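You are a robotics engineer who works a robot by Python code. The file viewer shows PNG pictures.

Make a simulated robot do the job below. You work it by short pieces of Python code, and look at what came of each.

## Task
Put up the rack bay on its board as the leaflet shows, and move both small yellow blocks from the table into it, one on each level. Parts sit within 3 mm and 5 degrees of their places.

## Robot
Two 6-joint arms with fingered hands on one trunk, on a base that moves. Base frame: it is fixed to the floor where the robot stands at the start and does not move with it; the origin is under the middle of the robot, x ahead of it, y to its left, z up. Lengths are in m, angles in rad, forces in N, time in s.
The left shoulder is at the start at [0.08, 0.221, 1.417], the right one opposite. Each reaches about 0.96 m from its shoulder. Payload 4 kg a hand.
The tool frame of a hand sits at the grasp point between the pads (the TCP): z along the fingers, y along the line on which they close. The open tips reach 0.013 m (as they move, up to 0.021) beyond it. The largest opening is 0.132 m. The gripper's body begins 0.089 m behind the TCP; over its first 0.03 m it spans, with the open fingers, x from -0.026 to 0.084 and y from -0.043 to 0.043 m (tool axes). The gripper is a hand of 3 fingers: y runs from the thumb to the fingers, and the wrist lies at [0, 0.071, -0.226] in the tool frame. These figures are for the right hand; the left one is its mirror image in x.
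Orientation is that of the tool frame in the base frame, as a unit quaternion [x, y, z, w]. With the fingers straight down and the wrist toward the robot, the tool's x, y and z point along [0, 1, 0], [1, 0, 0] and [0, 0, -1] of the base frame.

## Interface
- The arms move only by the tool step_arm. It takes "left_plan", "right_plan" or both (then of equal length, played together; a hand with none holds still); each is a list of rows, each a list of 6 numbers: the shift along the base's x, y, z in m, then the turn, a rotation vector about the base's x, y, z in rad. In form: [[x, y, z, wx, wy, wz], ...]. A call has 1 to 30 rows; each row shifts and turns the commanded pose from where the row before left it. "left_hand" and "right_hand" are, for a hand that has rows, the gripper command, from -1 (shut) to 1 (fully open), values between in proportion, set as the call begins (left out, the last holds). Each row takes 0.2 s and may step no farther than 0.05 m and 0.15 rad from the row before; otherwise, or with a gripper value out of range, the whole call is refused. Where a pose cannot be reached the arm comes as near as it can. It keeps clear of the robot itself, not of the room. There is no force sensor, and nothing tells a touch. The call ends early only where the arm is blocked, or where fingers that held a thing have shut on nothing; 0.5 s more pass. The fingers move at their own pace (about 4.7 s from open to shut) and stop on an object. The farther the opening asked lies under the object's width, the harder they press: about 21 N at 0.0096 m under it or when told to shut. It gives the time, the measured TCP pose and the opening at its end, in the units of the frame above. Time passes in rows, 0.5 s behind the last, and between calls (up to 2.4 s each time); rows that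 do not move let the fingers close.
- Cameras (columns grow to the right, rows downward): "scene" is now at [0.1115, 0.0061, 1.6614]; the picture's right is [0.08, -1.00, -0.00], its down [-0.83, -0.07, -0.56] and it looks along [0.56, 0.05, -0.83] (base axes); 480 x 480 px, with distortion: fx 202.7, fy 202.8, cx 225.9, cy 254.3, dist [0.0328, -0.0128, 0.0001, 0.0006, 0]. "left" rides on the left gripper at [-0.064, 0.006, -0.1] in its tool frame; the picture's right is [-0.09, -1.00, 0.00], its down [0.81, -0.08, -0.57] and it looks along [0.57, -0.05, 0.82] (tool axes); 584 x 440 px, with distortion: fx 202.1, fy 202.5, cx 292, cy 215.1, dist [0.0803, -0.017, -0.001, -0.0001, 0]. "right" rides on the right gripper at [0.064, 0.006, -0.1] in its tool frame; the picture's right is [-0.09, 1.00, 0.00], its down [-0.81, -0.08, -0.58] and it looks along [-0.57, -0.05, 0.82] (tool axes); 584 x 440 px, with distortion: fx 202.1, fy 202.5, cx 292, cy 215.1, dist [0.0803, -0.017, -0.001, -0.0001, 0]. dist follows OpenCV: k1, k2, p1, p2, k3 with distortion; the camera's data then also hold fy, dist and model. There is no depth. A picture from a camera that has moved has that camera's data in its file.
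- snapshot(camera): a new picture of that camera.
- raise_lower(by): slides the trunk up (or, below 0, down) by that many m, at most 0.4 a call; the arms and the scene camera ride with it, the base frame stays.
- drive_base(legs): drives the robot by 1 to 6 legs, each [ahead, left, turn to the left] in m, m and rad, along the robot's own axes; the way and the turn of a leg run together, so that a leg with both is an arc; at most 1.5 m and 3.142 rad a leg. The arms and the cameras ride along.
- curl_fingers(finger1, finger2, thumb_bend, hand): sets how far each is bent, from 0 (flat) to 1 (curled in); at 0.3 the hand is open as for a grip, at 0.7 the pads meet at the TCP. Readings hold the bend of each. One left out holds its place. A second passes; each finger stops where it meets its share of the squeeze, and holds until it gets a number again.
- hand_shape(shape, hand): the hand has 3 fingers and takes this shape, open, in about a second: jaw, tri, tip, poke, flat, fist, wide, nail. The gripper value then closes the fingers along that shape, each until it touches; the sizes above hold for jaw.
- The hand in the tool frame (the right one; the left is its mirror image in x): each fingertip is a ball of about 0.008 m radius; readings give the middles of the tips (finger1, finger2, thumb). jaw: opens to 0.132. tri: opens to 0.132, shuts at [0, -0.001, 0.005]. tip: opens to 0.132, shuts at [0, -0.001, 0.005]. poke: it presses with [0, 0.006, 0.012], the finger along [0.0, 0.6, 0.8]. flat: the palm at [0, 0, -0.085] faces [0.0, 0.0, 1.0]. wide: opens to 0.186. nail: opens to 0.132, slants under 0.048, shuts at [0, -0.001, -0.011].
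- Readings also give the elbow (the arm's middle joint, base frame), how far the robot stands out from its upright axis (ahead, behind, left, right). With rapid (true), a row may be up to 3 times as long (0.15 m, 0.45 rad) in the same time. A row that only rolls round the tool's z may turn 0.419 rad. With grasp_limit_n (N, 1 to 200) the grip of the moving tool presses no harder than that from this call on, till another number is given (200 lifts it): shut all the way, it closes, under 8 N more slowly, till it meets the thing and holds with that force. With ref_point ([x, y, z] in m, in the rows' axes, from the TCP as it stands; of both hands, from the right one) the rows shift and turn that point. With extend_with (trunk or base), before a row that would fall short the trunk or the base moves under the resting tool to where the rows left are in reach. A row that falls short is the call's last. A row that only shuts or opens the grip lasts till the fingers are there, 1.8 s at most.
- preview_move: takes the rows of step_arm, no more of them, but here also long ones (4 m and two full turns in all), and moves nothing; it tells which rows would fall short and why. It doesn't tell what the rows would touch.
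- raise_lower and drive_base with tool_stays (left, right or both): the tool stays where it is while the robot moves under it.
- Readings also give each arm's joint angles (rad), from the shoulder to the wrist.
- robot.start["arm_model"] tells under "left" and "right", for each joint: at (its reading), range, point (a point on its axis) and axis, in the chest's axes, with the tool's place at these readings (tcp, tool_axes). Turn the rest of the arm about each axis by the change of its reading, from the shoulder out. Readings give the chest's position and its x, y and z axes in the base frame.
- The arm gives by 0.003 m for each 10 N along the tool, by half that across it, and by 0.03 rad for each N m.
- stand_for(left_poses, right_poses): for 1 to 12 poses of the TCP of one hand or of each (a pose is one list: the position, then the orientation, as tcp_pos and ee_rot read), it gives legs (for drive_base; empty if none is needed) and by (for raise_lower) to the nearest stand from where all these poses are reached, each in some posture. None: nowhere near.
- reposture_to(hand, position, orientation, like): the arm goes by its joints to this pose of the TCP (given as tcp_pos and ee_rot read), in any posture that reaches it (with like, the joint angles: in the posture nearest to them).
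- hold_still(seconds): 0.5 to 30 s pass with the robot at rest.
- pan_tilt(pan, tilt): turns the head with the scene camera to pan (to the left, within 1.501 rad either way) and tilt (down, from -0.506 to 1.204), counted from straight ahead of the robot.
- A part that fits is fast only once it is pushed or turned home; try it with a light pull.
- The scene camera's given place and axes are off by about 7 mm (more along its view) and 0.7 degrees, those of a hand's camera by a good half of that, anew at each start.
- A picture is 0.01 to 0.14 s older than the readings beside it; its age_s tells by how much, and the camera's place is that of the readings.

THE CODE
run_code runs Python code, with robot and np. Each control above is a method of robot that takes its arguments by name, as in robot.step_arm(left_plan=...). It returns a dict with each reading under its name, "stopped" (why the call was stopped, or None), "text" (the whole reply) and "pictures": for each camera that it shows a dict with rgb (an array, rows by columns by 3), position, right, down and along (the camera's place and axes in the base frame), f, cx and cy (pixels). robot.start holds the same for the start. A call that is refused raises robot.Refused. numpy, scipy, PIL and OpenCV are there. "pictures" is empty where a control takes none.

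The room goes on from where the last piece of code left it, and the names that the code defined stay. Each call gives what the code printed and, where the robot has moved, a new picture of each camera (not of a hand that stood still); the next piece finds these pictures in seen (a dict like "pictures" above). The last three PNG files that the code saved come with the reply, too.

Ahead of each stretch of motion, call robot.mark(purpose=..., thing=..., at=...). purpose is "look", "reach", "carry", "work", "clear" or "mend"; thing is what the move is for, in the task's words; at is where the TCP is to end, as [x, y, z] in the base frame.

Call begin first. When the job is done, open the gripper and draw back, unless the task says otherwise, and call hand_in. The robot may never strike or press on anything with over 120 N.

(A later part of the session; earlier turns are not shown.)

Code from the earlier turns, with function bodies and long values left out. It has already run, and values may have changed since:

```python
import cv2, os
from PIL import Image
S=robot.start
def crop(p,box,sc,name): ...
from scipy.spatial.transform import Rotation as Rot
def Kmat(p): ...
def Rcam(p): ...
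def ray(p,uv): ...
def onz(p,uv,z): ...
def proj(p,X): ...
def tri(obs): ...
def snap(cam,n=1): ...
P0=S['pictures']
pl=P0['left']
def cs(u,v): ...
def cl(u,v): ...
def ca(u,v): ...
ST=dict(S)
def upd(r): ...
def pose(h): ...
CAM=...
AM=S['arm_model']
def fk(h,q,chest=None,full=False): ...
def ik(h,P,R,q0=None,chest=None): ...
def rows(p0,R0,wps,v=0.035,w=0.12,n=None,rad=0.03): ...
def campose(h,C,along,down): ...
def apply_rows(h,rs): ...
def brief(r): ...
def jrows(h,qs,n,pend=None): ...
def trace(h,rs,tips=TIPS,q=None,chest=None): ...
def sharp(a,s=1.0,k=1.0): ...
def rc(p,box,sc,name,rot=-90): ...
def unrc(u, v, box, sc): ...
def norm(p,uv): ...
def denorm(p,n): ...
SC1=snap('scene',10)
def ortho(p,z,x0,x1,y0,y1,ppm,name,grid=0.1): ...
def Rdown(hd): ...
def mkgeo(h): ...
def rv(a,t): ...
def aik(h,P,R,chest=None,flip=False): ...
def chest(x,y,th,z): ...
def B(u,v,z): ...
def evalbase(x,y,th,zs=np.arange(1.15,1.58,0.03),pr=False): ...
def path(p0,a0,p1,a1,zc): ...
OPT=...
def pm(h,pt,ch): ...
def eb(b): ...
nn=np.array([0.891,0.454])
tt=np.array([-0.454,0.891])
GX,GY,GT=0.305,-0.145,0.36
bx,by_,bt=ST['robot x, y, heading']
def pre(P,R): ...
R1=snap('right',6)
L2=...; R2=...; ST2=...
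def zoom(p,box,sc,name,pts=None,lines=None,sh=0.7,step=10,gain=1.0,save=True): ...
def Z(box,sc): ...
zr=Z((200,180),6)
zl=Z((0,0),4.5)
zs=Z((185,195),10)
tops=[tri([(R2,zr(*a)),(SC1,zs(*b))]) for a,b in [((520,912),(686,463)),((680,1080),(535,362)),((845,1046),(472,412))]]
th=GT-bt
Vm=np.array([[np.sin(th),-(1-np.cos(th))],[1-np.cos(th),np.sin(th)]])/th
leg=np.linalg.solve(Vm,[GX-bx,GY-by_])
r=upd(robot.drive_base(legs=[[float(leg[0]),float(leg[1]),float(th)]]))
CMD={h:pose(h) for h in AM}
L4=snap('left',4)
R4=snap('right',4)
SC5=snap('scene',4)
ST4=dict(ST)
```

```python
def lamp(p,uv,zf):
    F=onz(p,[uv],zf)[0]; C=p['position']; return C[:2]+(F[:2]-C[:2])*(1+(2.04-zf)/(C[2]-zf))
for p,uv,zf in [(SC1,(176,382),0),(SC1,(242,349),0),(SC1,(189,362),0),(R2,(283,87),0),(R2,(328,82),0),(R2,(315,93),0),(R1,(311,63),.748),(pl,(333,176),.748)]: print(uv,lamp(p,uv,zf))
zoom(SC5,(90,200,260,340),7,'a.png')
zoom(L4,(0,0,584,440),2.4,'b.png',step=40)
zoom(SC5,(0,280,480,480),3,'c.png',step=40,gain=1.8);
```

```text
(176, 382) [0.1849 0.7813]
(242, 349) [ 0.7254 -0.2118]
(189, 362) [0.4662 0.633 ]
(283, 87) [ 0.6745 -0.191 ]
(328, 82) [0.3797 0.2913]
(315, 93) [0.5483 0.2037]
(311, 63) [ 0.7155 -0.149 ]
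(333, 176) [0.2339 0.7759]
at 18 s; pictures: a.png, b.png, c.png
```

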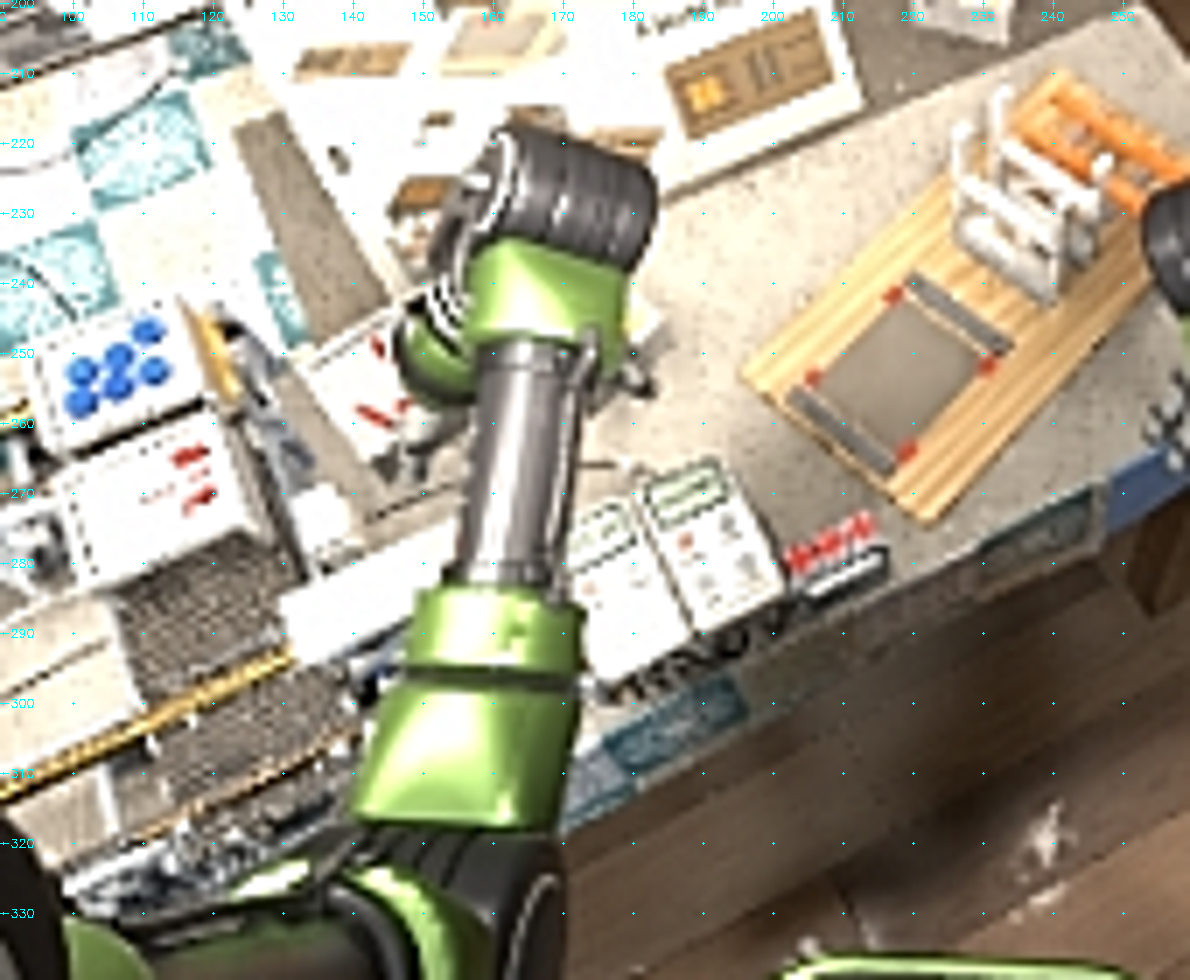

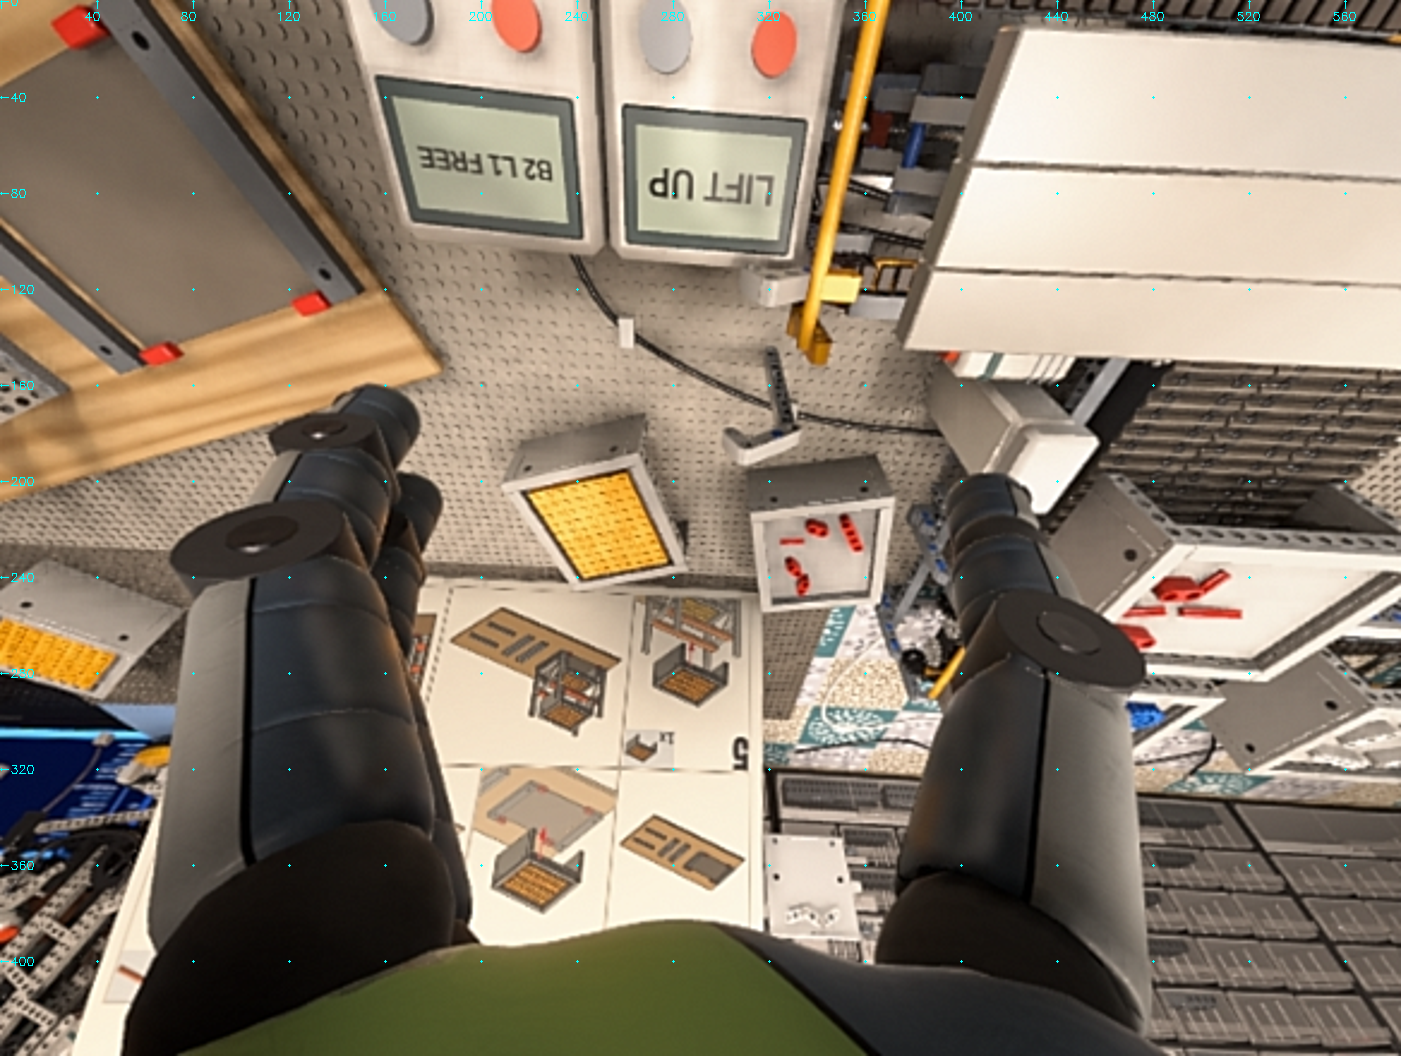

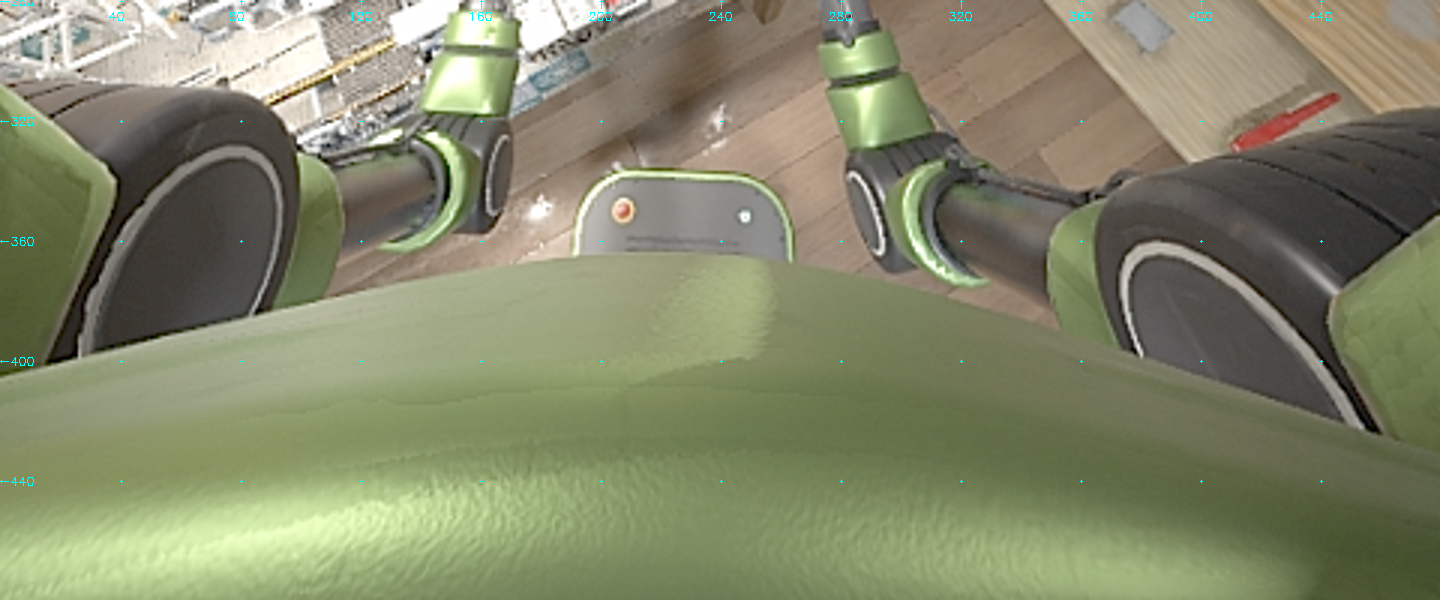

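```python
def track(pa,pb,uv,guess,w=9,s=10):
    a=cv2.cvtColor(pa['rgb'],cv2.COLOR_RGB2GRAY); b=cv2.cvtColor(pb['rgb'],cv2.COLOR_RGB2GRAY)
    o,st,_=cv2.calcOpticalFlowPyrLK(a,b,np.float32([[uv]]),np.float32([[guess]]),winSize=(2*w+1,2*w+1),maxLevel=1,flags=cv2.OPTFLOW_USE_INITIAL_FLOW); return o[0,0]
for uv,g in [((378,144),(386,155)),((424,13),(440,10)),((156.5,31.5),(148,32)),((330,104),(332,111)),((308,190),(308,197))]:
    o=track(L4,L2,uv,g); print(uv,o,tri([(L4,uv),(L2,o)]))
PL={'blk1':('left',path([0.634,0.323,0.79],-39,B(80,96,0.80),-128,0.85)),
    'obs':('left',path(B(-60,150,0.88),-140,B(-60,150,0.88),-140,0.89)),
    'fr142':('right',path(B(258,96,.84),142,B(12,96,.84),142,0.905)),'fr-38':('right',path(B(258,96,.84),-38,B(12,96,.84),-38,0.905)),'frL':('left',path(B(258,96,.84),142,B(12,96,.84),142,0.905)),
    'beams':('right',path(B(362,96,.772),142,B(80,96,0.86),232,0.935)),'blk2':('right',path([0.8,0.03,0.92],168,B(80,96,0.89),142,0.94)),'blk2b':('right',path([0.8,0.03,0.92],-38,B(80,96,0.89),-38,0.94))}
out=[]
for a in (0.15,0.18,0.21,0.24):
  for b in (-0.2,-0.24,-0.28,-0.32):
    for th in (0.0,0.1,0.2,0.3,0.4):
      xy=a*nn+b*tt
      zp=max([z for z in np.arange(1.1,1.58,0.02) if pm('right',OPT['blk2p'][168,168],chest(*xy,th,z))>0.1]+[0])
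      for z in (1.46,1.5,1.53,1.56,1.58):
        m={n:pm(h,pt,chest(*xy,th,z)) for n,(h,pt) in PL.items()}
        out.append((min(m[k] for k in ('blk1','obs','fr142','beams','blk2')),a,b,th,z,zp,xy,m))
out.sort(key=lambda x:-x[0])
for o in out[:12]+[o for o in out if o[4]<=1.5][:8]: print('%.2f'%o[0],o[1:5],'zp %.2f'%o[5],np.round(o[6],3),{k:round(float(v),2) for k,v in o[7].items()})
tl=(np.array([0.64,0.31,0.905]),Rot.from_rotvec([0,-0.2,0])*Rdown(-45))
for u in (0,.25,.5,.75,1):
    print([round(aik('left',*tl,chest(GX*u,GY*u,0.28*u,z))[1],2) for z in (1.43,1.45,1.48,1.507,1.56)])
```

```text
(378, 144) [386.4856 154.952 ] (array([0.4269, 0.3104, 0.9198]), [array([-0.8,  0.6]), array([ 0.9, -0.7])])
(424, 13) [443.0982  12.3589] (array([0.3866, 0.2891, 0.911 ]), [array([-0.6,  1.6]), array([ 0.7, -1.9])])
(156.5, 31.5) [148.3072  32.5118] (array([0.472 , 0.1811, 0.8419]), [array([0.4, 0.9]), array([-0.4, -0.9])])
(330, 104) [332.4896 108.501 ] (array([0.4356, 0.2973, 0.8478]), [array([-0.5,  0.4]), array([ 0.5, -0.4])])
(308, 190) [308.6711 197.0023] (array([0.5032, 0.329 , 0.8558]), [array([-0.5,  0. ]), array([ 0.5, -0. ])])
0.21 (0.21, -0.24, 0.3, 1.58) zp 1.36 [ 0.296 -0.119] {'blk1': 0.39, 'obs': 0.59, 'fr142': 0.25, 'fr-38': 0.32, 'frL': 0.4, 'beams': 0.21, 'blk2': 0.22, 'blk2b': 0.35}
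0.21 (0.24, -0.24, 0.2, 1.58) zp 1.38 [ 0.323 -0.105] {'blk1': 0.37, 'obs': 0.52, 'fr142': 0.24, 'fr-38': 0.32, 'frL': 0.3, 'beams': 0.25, 'blk2': 0.21, 'blk2b': 0.34}
0.19 (0.21, -0.24, 0.4, 1.58) zp 1.40 [ 0.296 -0.119] {'blk1': 0.34, 'obs': 0.61, 'fr142': 0.22, 'fr-38': 0.3, 'frL': 0.43, 'beams': 0.27, 'blk2': 0.19, 'blk2b': 0.32}
0.18 (0.24, -0.2, 0.3, 1.58) zp 1.42 [ 0.305 -0.069] {'blk1': 0.31, 'obs': 0.61, 'fr142': 0.21, 'fr-38': 0.25, 'frL': 0.24, 'beams': 0.18, 'blk2': 0.2, 'blk2b': 0.26}
0.18 (0.24, -0.24, 0.1, 1.56) zp 1.34 [ 0.323 -0.105] {'blk1': 0.34, 'obs': 0.44, 'fr142': 0.23, 'fr-38': 0.28, 'frL': 0.27, 'beams': 0.18, 'blk2': 0.19, 'blk2b': 0.32}
0.18 (0.18, -0.24, 0.4, 1.56) zp 1.36 [ 0.269 -0.132] {'blk1': 0.27, 'obs': 0.51, 'fr142': 0.21, 'fr-38': 0.27, 'frL': 0.46, 'beams': 0.18, 'blk2': 0.18, 'blk2b': 0.3}
0.18 (0.24, -0.2, 0.4, 1.58) zp 1.44 [ 0.305 -0.069] {'blk1': 0.32, 'obs': 0.67, 'fr142': 0.18, 'fr-38': 0.23, 'frL': 0.28, 'beams': 0.23, 'blk2': 0.18, 'blk2b': 0.24}
0.17 (0.24, -0.24, 0.3, 1.58) zp 1.40 [ 0.323 -0.105] {'blk1': 0.36, 'obs': 0.57, 'fr142': 0.21, 'fr-38': 0.31, 'frL': 0.33, 'beams': 0.3, 'blk2': 0.17, 'blk2b': 0.32}
0.17 (0.21, -0.28, 0.4, 1.58) zp 1.40 [ 0.314 -0.154] {'blk1': 0.36, 'obs': 0.34, 'fr142': 0.23, 'fr-38': 0.36, 'frL': 0.51, 'beams': 0.37, 'blk2': 0.17, 'blk2b': 0.37}
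0.17 (0.21, -0.24, 0.3, 1.56) zp 1.36 [ 0.296 -0.119] {'blk1': 0.33, 'obs': 0.56, 'fr142': 0.2, 'fr-38': 0.27, 'frL': 0.37, 'beams': 0.21, 'blk2': 0.17, 'blk2b': 0.29}
0.17 (0.18, -0.28, 0.4, 1.56) zp 1.34 [ 0.288 -0.168] {'blk1': 0.29, 'obs': 0.28, 'fr142': 0.22, 'fr-38': 0.32, 'frL': 0.54, 'beams': 0.28, 'blk2': 0.17, 'blk2b': 0.35}
0.17 (0.21, -0.24, 0.2, 1.56) zp 1.32 [ 0.296 -0.119] {'blk1': 0.33, 'obs': 0.51, 'fr142': 0.24, 'fr-38': 0.29, 'frL': 0.35, 'beams': 0.17, 'blk2': 0.2, 'blk2b': 0.33}
0.13 (0.21, -0.32, 0.0, 1.5) zp 1.18 [ 0.332 -0.19 ] {'blk1': 0.36, 'obs': 0.37, 'fr142': 0.21, 'fr-38': 0.29, 'frL': 0.39, 'beams': 0.22, 'blk2': 0.13, 'blk2b': 0.37}
0.11 (0.15, -0.28, 0.3, 1.5) zp 1.24 [ 0.261 -0.181] {'blk1': 0.27, 'obs': 0.17, 'fr142': 0.15, 'fr-38': 0.22, 'frL': 0.49, 'beams': 0.15, 'blk2': 0.11, 'blk2b': 0.28}
0.10 (0.15, -0.28, 0.2, 1.5) zp 1.16 [ 0.261 -0.181] {'blk1': 0.27, 'obs': 0.1, 'fr142': 0.2, 'fr-38': 0.25, 'frL': 0.48, 'beams': 0.12, 'blk2': 0.15, 'blk2b': 0.34}
0.10 (0.18, -0.32, 0.0, 1.46) zp 0.00 [ 0.306 -0.203] {'blk1': 0.26, 'obs': 0.2, 'fr142': 0.17, 'fr-38': 0.23, 'frL': 0.3, 'beams': 0.15, 'blk2': 0.1, 'blk2b': 0.33}
0.10 (0.18, -0.28, 0.2, 1.5) zp 1.24 [ 0.288 -0.168] {'blk1': 0.25, 'obs': 0.1, 'fr142': 0.14, 'fr-38': 0.22, 'frL': 0.43, 'beams': 0.16, 'blk2': 0.1, 'blk2b': 0.28}
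0.09 (0.24, -0.24, 0.0, 1.5) zp 1.30 [ 0.323 -0.105] {'blk1': 0.22, 'obs': 0.22, 'fr142': 0.11, 'fr-38': 0.15, 'frL': 0.21, 'beams': 0.1, 'blk2': 0.09, 'blk2b': 0.2}
0.09 (0.21, -0.32, 0.1, 1.5) zp 1.24 [ 0.332 -0.19 ] {'blk1': 0.33, 'obs': 0.16, 'fr142': 0.17, 'fr-38': 0.28, 'frL': 0.4, 'beams': 0.26, 'blk2': 0.09, 'blk2b': 0.33}
0.09 (0.21, -0.24, 0.1, 1.5) zp 1.28 [ 0.296 -0.119] {'blk1': 0.2, 'obs': 0.35, 'fr142': 0.12, 'fr-38': 0.16, 'frL': 0.28, 'beams': 0.09, 'blk2': 0.1, 'blk2b': 0.21}
[np.float64(0.05), np.float64(0.1), np.float64(0.18), np.float64(0.26), np.float64(0.46)]
[np.float64(0.0), np.float64(0.05), np.float64(0.12), np.float64(0.19), np.float64(0.34)]
[np.float64(0.0), np.float64(0.05), np.float64(0.12), np.float64(0.19), np.float64(0.32)]
[np.float64(0.03), np.float64(0.08), np.float64(0.15), np.float64(0.22), np.float64(0.35)]
[np.float64(0.1), np.float64(0.15), np.float64(0.22), np.float64(0.28), np.float64(0.41)]
at 18 s; pictures: none, as the robot has not moved
```

```python
def go(lw=None,rw=None,n=None,v=0.035,w=0.12,rad=0.03,check=True,pad=0,**kw):
    W={h:x for h,x in (('left',lw),('right',rw)) if x is not None}
    if n is None: n=max(len(rows(*CMD[h],x,v,w,rad=rad)) for h,x in W.items())
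    pls={h+'_plan':rows(*CMD[h],x,v,w,n,rad)+[[0.]*6]*pad for h,x in W.items()}
    if check:
        t=robot.preview_move(**pls)['text']
        if 'every row is in reach' not in t: print(t); raise RuntimeError('not in reach')
    r=upd(robot.step_arm(**pls,**kw))
    for h in W: apply_rows(h,pls[h+'_plan'])
    brief(r)
    if r['stopped']:
        for h in AM: CMD[h]=pose(h)
        raise RuntimeError(r['stopped'])
    return r
tl=(np.array([0.64,0.315,0.905]),Rot.from_rotvec([0,-0.28,0])*Rdown(-45))
robot.mark(purpose='reach',thing='small yellow block (near one)',at=tl[0].tolist())
go(lw=[tl])
L5=snap('left',4); ST5=dict(ST)
r=upd(robot.raise_lower(by=-0.07,tool_stays='both')); brief(r)
if not r['stopped']:
    GX,GY,GT=0.305,-0.13,0.33
    th=GT-bt; Vm=np.array([[np.sin(th),-(1-np.cos(th))],[1-np.cos(th),np.sin(th)]])/th
    leg=np.linalg.solve(Vm,[GX-bx,GY-by_])
    r=upd(robot.drive_base(legs=[[float(leg[0]),float(leg[1]),float(th)]],tool_stays='left')); print(r['text'])
CMD={h:pose(h) for h in AM}
L6=snap('left',4); R6=snap('right',4); SC6=snap('scene',4); ST6=dict(ST)
```

```text
t 20.0 stopped: None
left [0.6378, 0.3119, 0.9052] [0.915, 0.379, 0.129, 0.052] w 0.132 q [0.075, 0.464, 0.0, 1.066, -0.497, -1.726, -0.82]
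right [0.5077, -0.1704, 0.9533] [-0.274, 0.962, 0.003, 0.001] w 0.1317 q [-0.272, 0.059, 0.0, 1.756, -0.658, -1.578, -1.939]
chest [0.0034, 0.0006, 1.5066] base [-0.0054, 0.0004, -0.001]
t 21.7 stopped: None
left [0.6378, 0.3123, 0.9057] [0.915, 0.379, 0.129, 0.053] w 0.132 q [0.077, 0.454, 0.0, 1.29, -0.524, -1.909, -0.927]
right [0.5069, -0.1705, 0.9535] [-0.274, 0.962, 0.004, 0.002] w 0.1317 q [-0.271, 0.103, 0.0, 1.915, -0.668, -1.737, -2.065]
chest [0.0024, 0.0003, 1.4365] base [-0.0054, 0.0004, -0.001]
time_s: 24.8
left_tcp_pos: [0.6381, 0.3118, 0.9055]
left_ee_rot: [0.915, 0.379, 0.128, 0.053]
left_gripper_width: 0.132
left_shape: jaw
left_bend: [0.3, 0.3, 0.3]
left_fingertips: [[-0.0117, 0.0739, 0.0056], [0.0116, 0.074, 0.0043], [-0.0004, -0.0744, 0.0041]]
left_joint angles: [0.075, 0.426, 0.0, 1.332, -0.527, -1.916, -0.948]
left_elbow: [0.2792, 0.2304, 1.113]
right_tcp_pos: [0.5232, -0.1715, 0.9518]
right_ee_rot: [-0.281, 0.96, 0.004, 0.0]
right_gripper_width: 0.1317
right_shape: jaw
right_bend: [0.3, 0.3, 0.3]
right_fingertips: [[0.0115, 0.0737, 0.0048], [-0.0123, 0.0737, 0.0044], [-0.0001, -0.0747, 0.004]]
right_joint angles: [-0.272, 0.103, 0.0, 1.913, -0.668, -1.737, -2.063]
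right_elbow: [0.1716, -0.2065, 1.0684]
trunk travel left (down, up): [-0.689, 0.151]
robot x, y, heading: [0.0131, -0.0052, 0.023]
stands out: [0.701, 0.29, 0.38, 0.309]
chest position: [0.0166, -0.0081, 1.4357]
chest axes: [[0.9999, 0.0153, -0.0026], [-0.0153, 0.9999, -0.0003], [0.0026, 0.0004, 1.0]]
head pan, tilt: [0.049, 1.1]
stopped in leg 1: the robot was blocked (the scanner: something stands in the base's way); the commanded pose is now the measured one
at 25 s; pictures: scene, right, left
```

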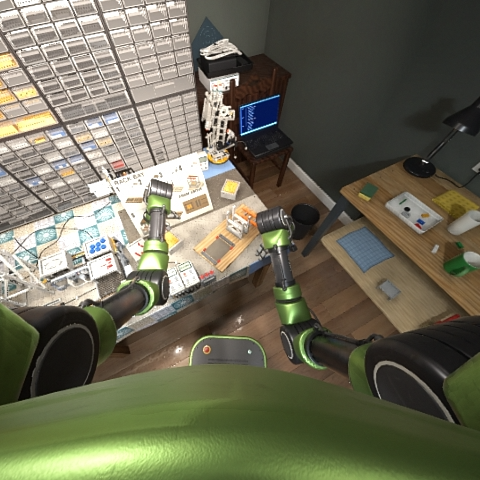

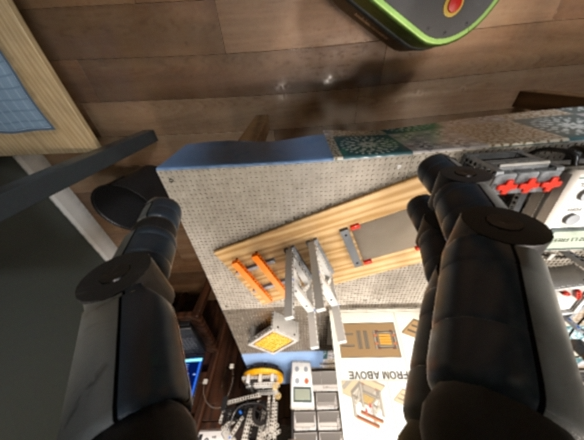

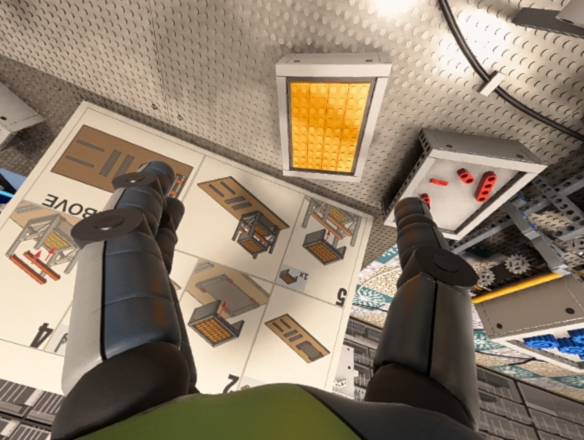

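```python
robot.mark(purpose='look',thing='way of the base',at=list(ST['left_tcp_pos']))
r=upd(robot.pan_tilt(pan=-1.4,tilt=-0.3)); brief(r); print(r['head pan, tilt'])
SC7=snap('scene',4); zoom(SC7,(0,0,480,480),2.2,'a.png',step=40,gain=1.6); print(SC7['position'],SC7['along'])
```

```text
t 25.9 stopped: the robot was blocked; the commanded pose is now the measured one
left [0.6359, 0.3091, 0.9078] [0.915, 0.378, 0.131, 0.053] w 0.132 q [0.07, 0.415, 0.0, 1.356, -0.531, -1.927, -0.949]
right [0.5196, -0.1744, 0.9552] [-0.281, 0.96, 0.004, 0.003] w 0.1317 q [-0.267, 0.093, 0.0, 1.929, -0.667, -1.737, -2.066]
chest [0.0163, -0.0075, 1.436] base [0.013, -0.0055, 0.021]
[-0.176, 0.867]
[ 0.1278 -0.0209  1.6897] [ 0.6374 -0.1049 -0.7633]
at 26 s; pictures: scene, right, left, a.png
```

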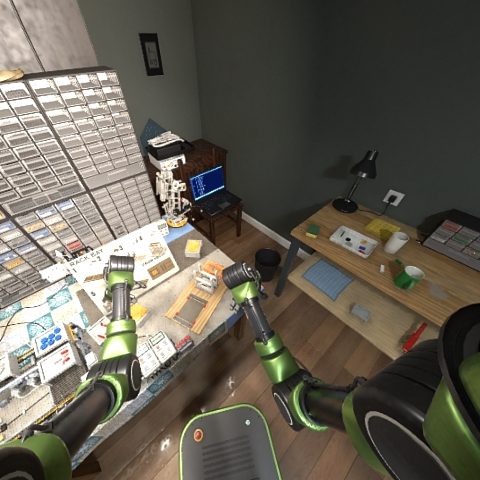

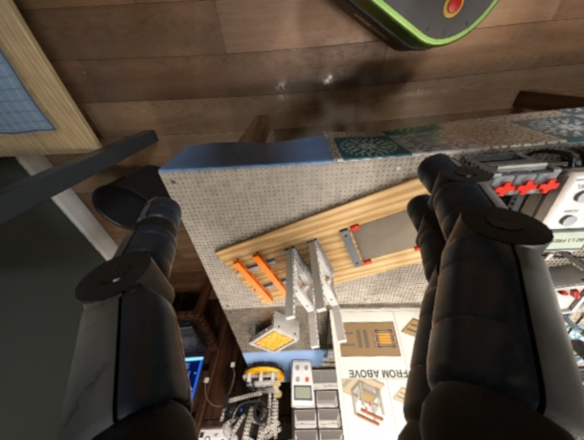

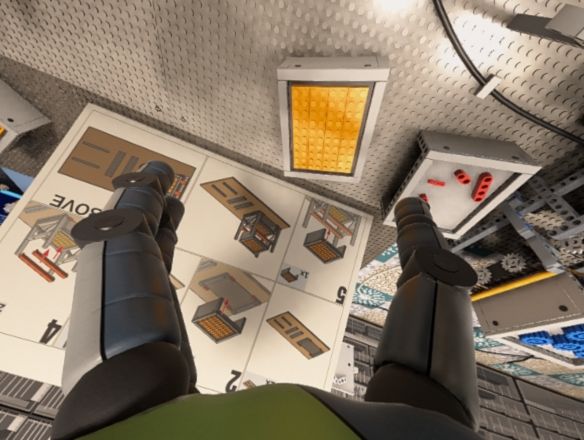

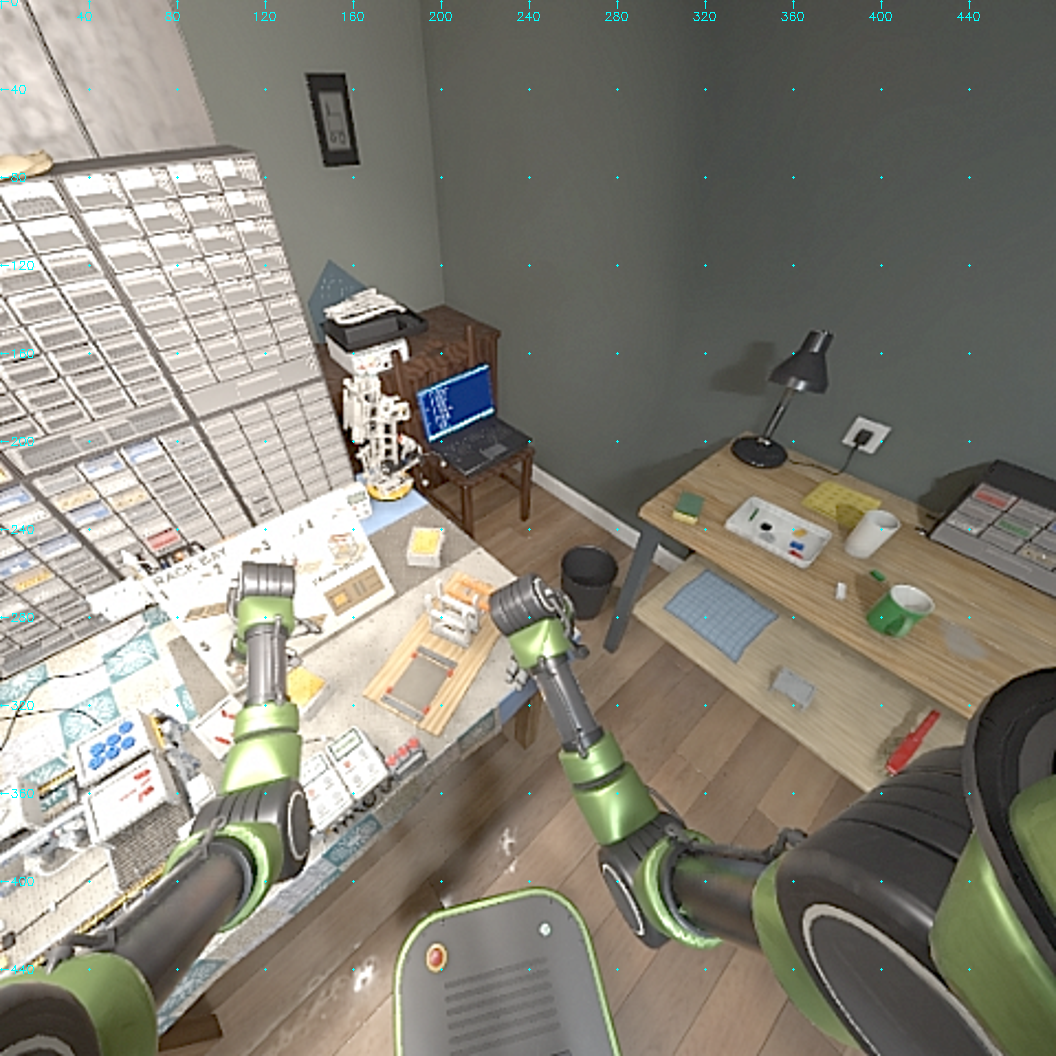

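```python
print(r['text'])
CMD={h:pose(h) for h in AM}
VIEW={}
def shot(name,cam,n=4):
    p=snap(cam,n); p['st']=dict(ST); p['h']=cam; VIEW[name]=p; return p
for nm,p,st,h in [('L0',pl,S,'left'),('L2',L2,ST2,'left'),('L4',L4,ST4,'left'),('L5',L5,ST5,'left'),('L6',L6,ST6,'left'),('R0',P0['right'],S,'right'),('R2',R2,ST2,'right'),('R4',R4,ST4,'right'),('R6',R6,ST6,'right')]:
    p['st']={k:v for k,v in st.items() if k!='pictures'}; p['h']=h; VIEW[nm]=p
L7=shot('L7','left'); R7=shot('R7','right')
for nm,p in VIEW.items():
    h=p['h']; R=Rot.from_quat(p['st'][h+'_ee_rot']); print(nm,R.inv().apply(p['position']-p['st'][h+'_tcp_pos']),np.degrees(Rot.from_matrix(R.inv().as_matrix()@Rcam(p)@CAM[h][1].T).as_rotvec()))
def tipcirc(p):
    h=p['h']; R=Rot.from_quat(p['st'][h+'_ee_rot']); out=[]
    for t in p['st'][h+'_fingertips']:
        c=R.apply(t)+p['st'][h+'_tcp_pos']; d=c-p['position']; d/=np.linalg.norm(d); a=np.cross(d,[1,0,0.3]); a/=np.linalg.norm(a); b=np.cross(d,a)
        P=[c+0.008*(a*np.cos(x)+b*np.sin(x)) for x in np.linspace(0,2*np.pi,25)]; out+=list(zip(P[:-1],P[1:]))
    return out
zoom(L5,(255,35,415,200),7,'a.png')
im=np.vstack([zoom(p,(110,140,480,270),4,'',lines=tipcirc(p),step=20,gain=1.5,save=False) for p in (pl,P0['right'])]); Image.fromarray(im).save('b.png')
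zoom(pl,(165,190,335,345),7,'c.png');
```

```text
time_s: 25.9
left_tcp_pos: [0.6359, 0.3091, 0.9078]
left_ee_rot: [0.915, 0.378, 0.131, 0.053]
left_gripper_width: 0.132
left_shape: jaw
left_bend: [0.3, 0.3, 0.3]
left_fingertips: [[-0.0117, 0.0739, 0.0056], [0.0116, 0.074, 0.0043], [-0.0004, -0.0744, 0.0041]]
left_joint angles: [0.07, 0.415, 0.0, 1.356, -0.531, -1.927, -0.949]
left_elbow: [0.277, 0.2294, 1.1113]
right_tcp_pos: [0.5196, -0.1744, 0.9552]
right_ee_rot: [-0.281, 0.96, 0.004, 0.003]
right_gripper_width: 0.1317
right_shape: jaw
right_bend: [0.3, 0.3, 0.3]
right_fingertips: [[0.0115, 0.0737, 0.0048], [-0.0123, 0.0737, 0.0044], [-0.0001, -0.0747, 0.004]]
right_joint angles: [-0.267, 0.093, 0.0, 1.929, -0.667, -1.737, -2.066]
right_elbow: [0.1689, -0.209, 1.0654]
trunk travel left (down, up): [-0.689, 0.151]
robot x, y, heading: [0.013, -0.0055, 0.021]
stands out: [0.698, 0.29, 0.377, 0.308]
chest position: [0.0163, -0.0075, 1.436]
chest axes: [[0.9999, 0.0148, -0.0014], [-0.0148, 0.9999, -0.0005], [0.0014, 0.0005, 1.0]]
head pan, tilt: [-0.176, 0.867]
stopped: the robot was blocked; the commanded pose is now the measured one
L0 [-0.0647  0.0064 -0.0996] [0. 0. 0.]
L2 [-0.0631  0.0044 -0.0988] [0.1089 0.2017 0.1437]
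L4 [-0.0653  0.0053 -0.0987] [0.1062 0.1761 0.1101]
L5 [-0.0635  0.0041 -0.0985] [-0.0666  0.0255 -0.0435]
L6 [-0.0639  0.0041 -0.0984] [-0.0405  0.1217 -0.0581]
R0 [ 0.0636  0.0068 -0.0988] [0. 0. 0.]
R2 [ 0.0661  0.007  -0.0985] [-0.038   0.0919 -0.1408]
R4 [ 0.0655  0.0068 -0.0996] [-0.174   0.0798 -0.0254]
R6 [ 0.0655  0.006  -0.1002] [-0.0164  0.0587 -0.1313]
L7 [-0.0647  0.0043 -0.1004] [ 0.1016  0.0861 -0.0385]
R7 [ 0.0655  0.007  -0.0989] [-0.0442  0.0774 -0.0495]
at 26 s; pictures: a.png, b.png, c.png
```

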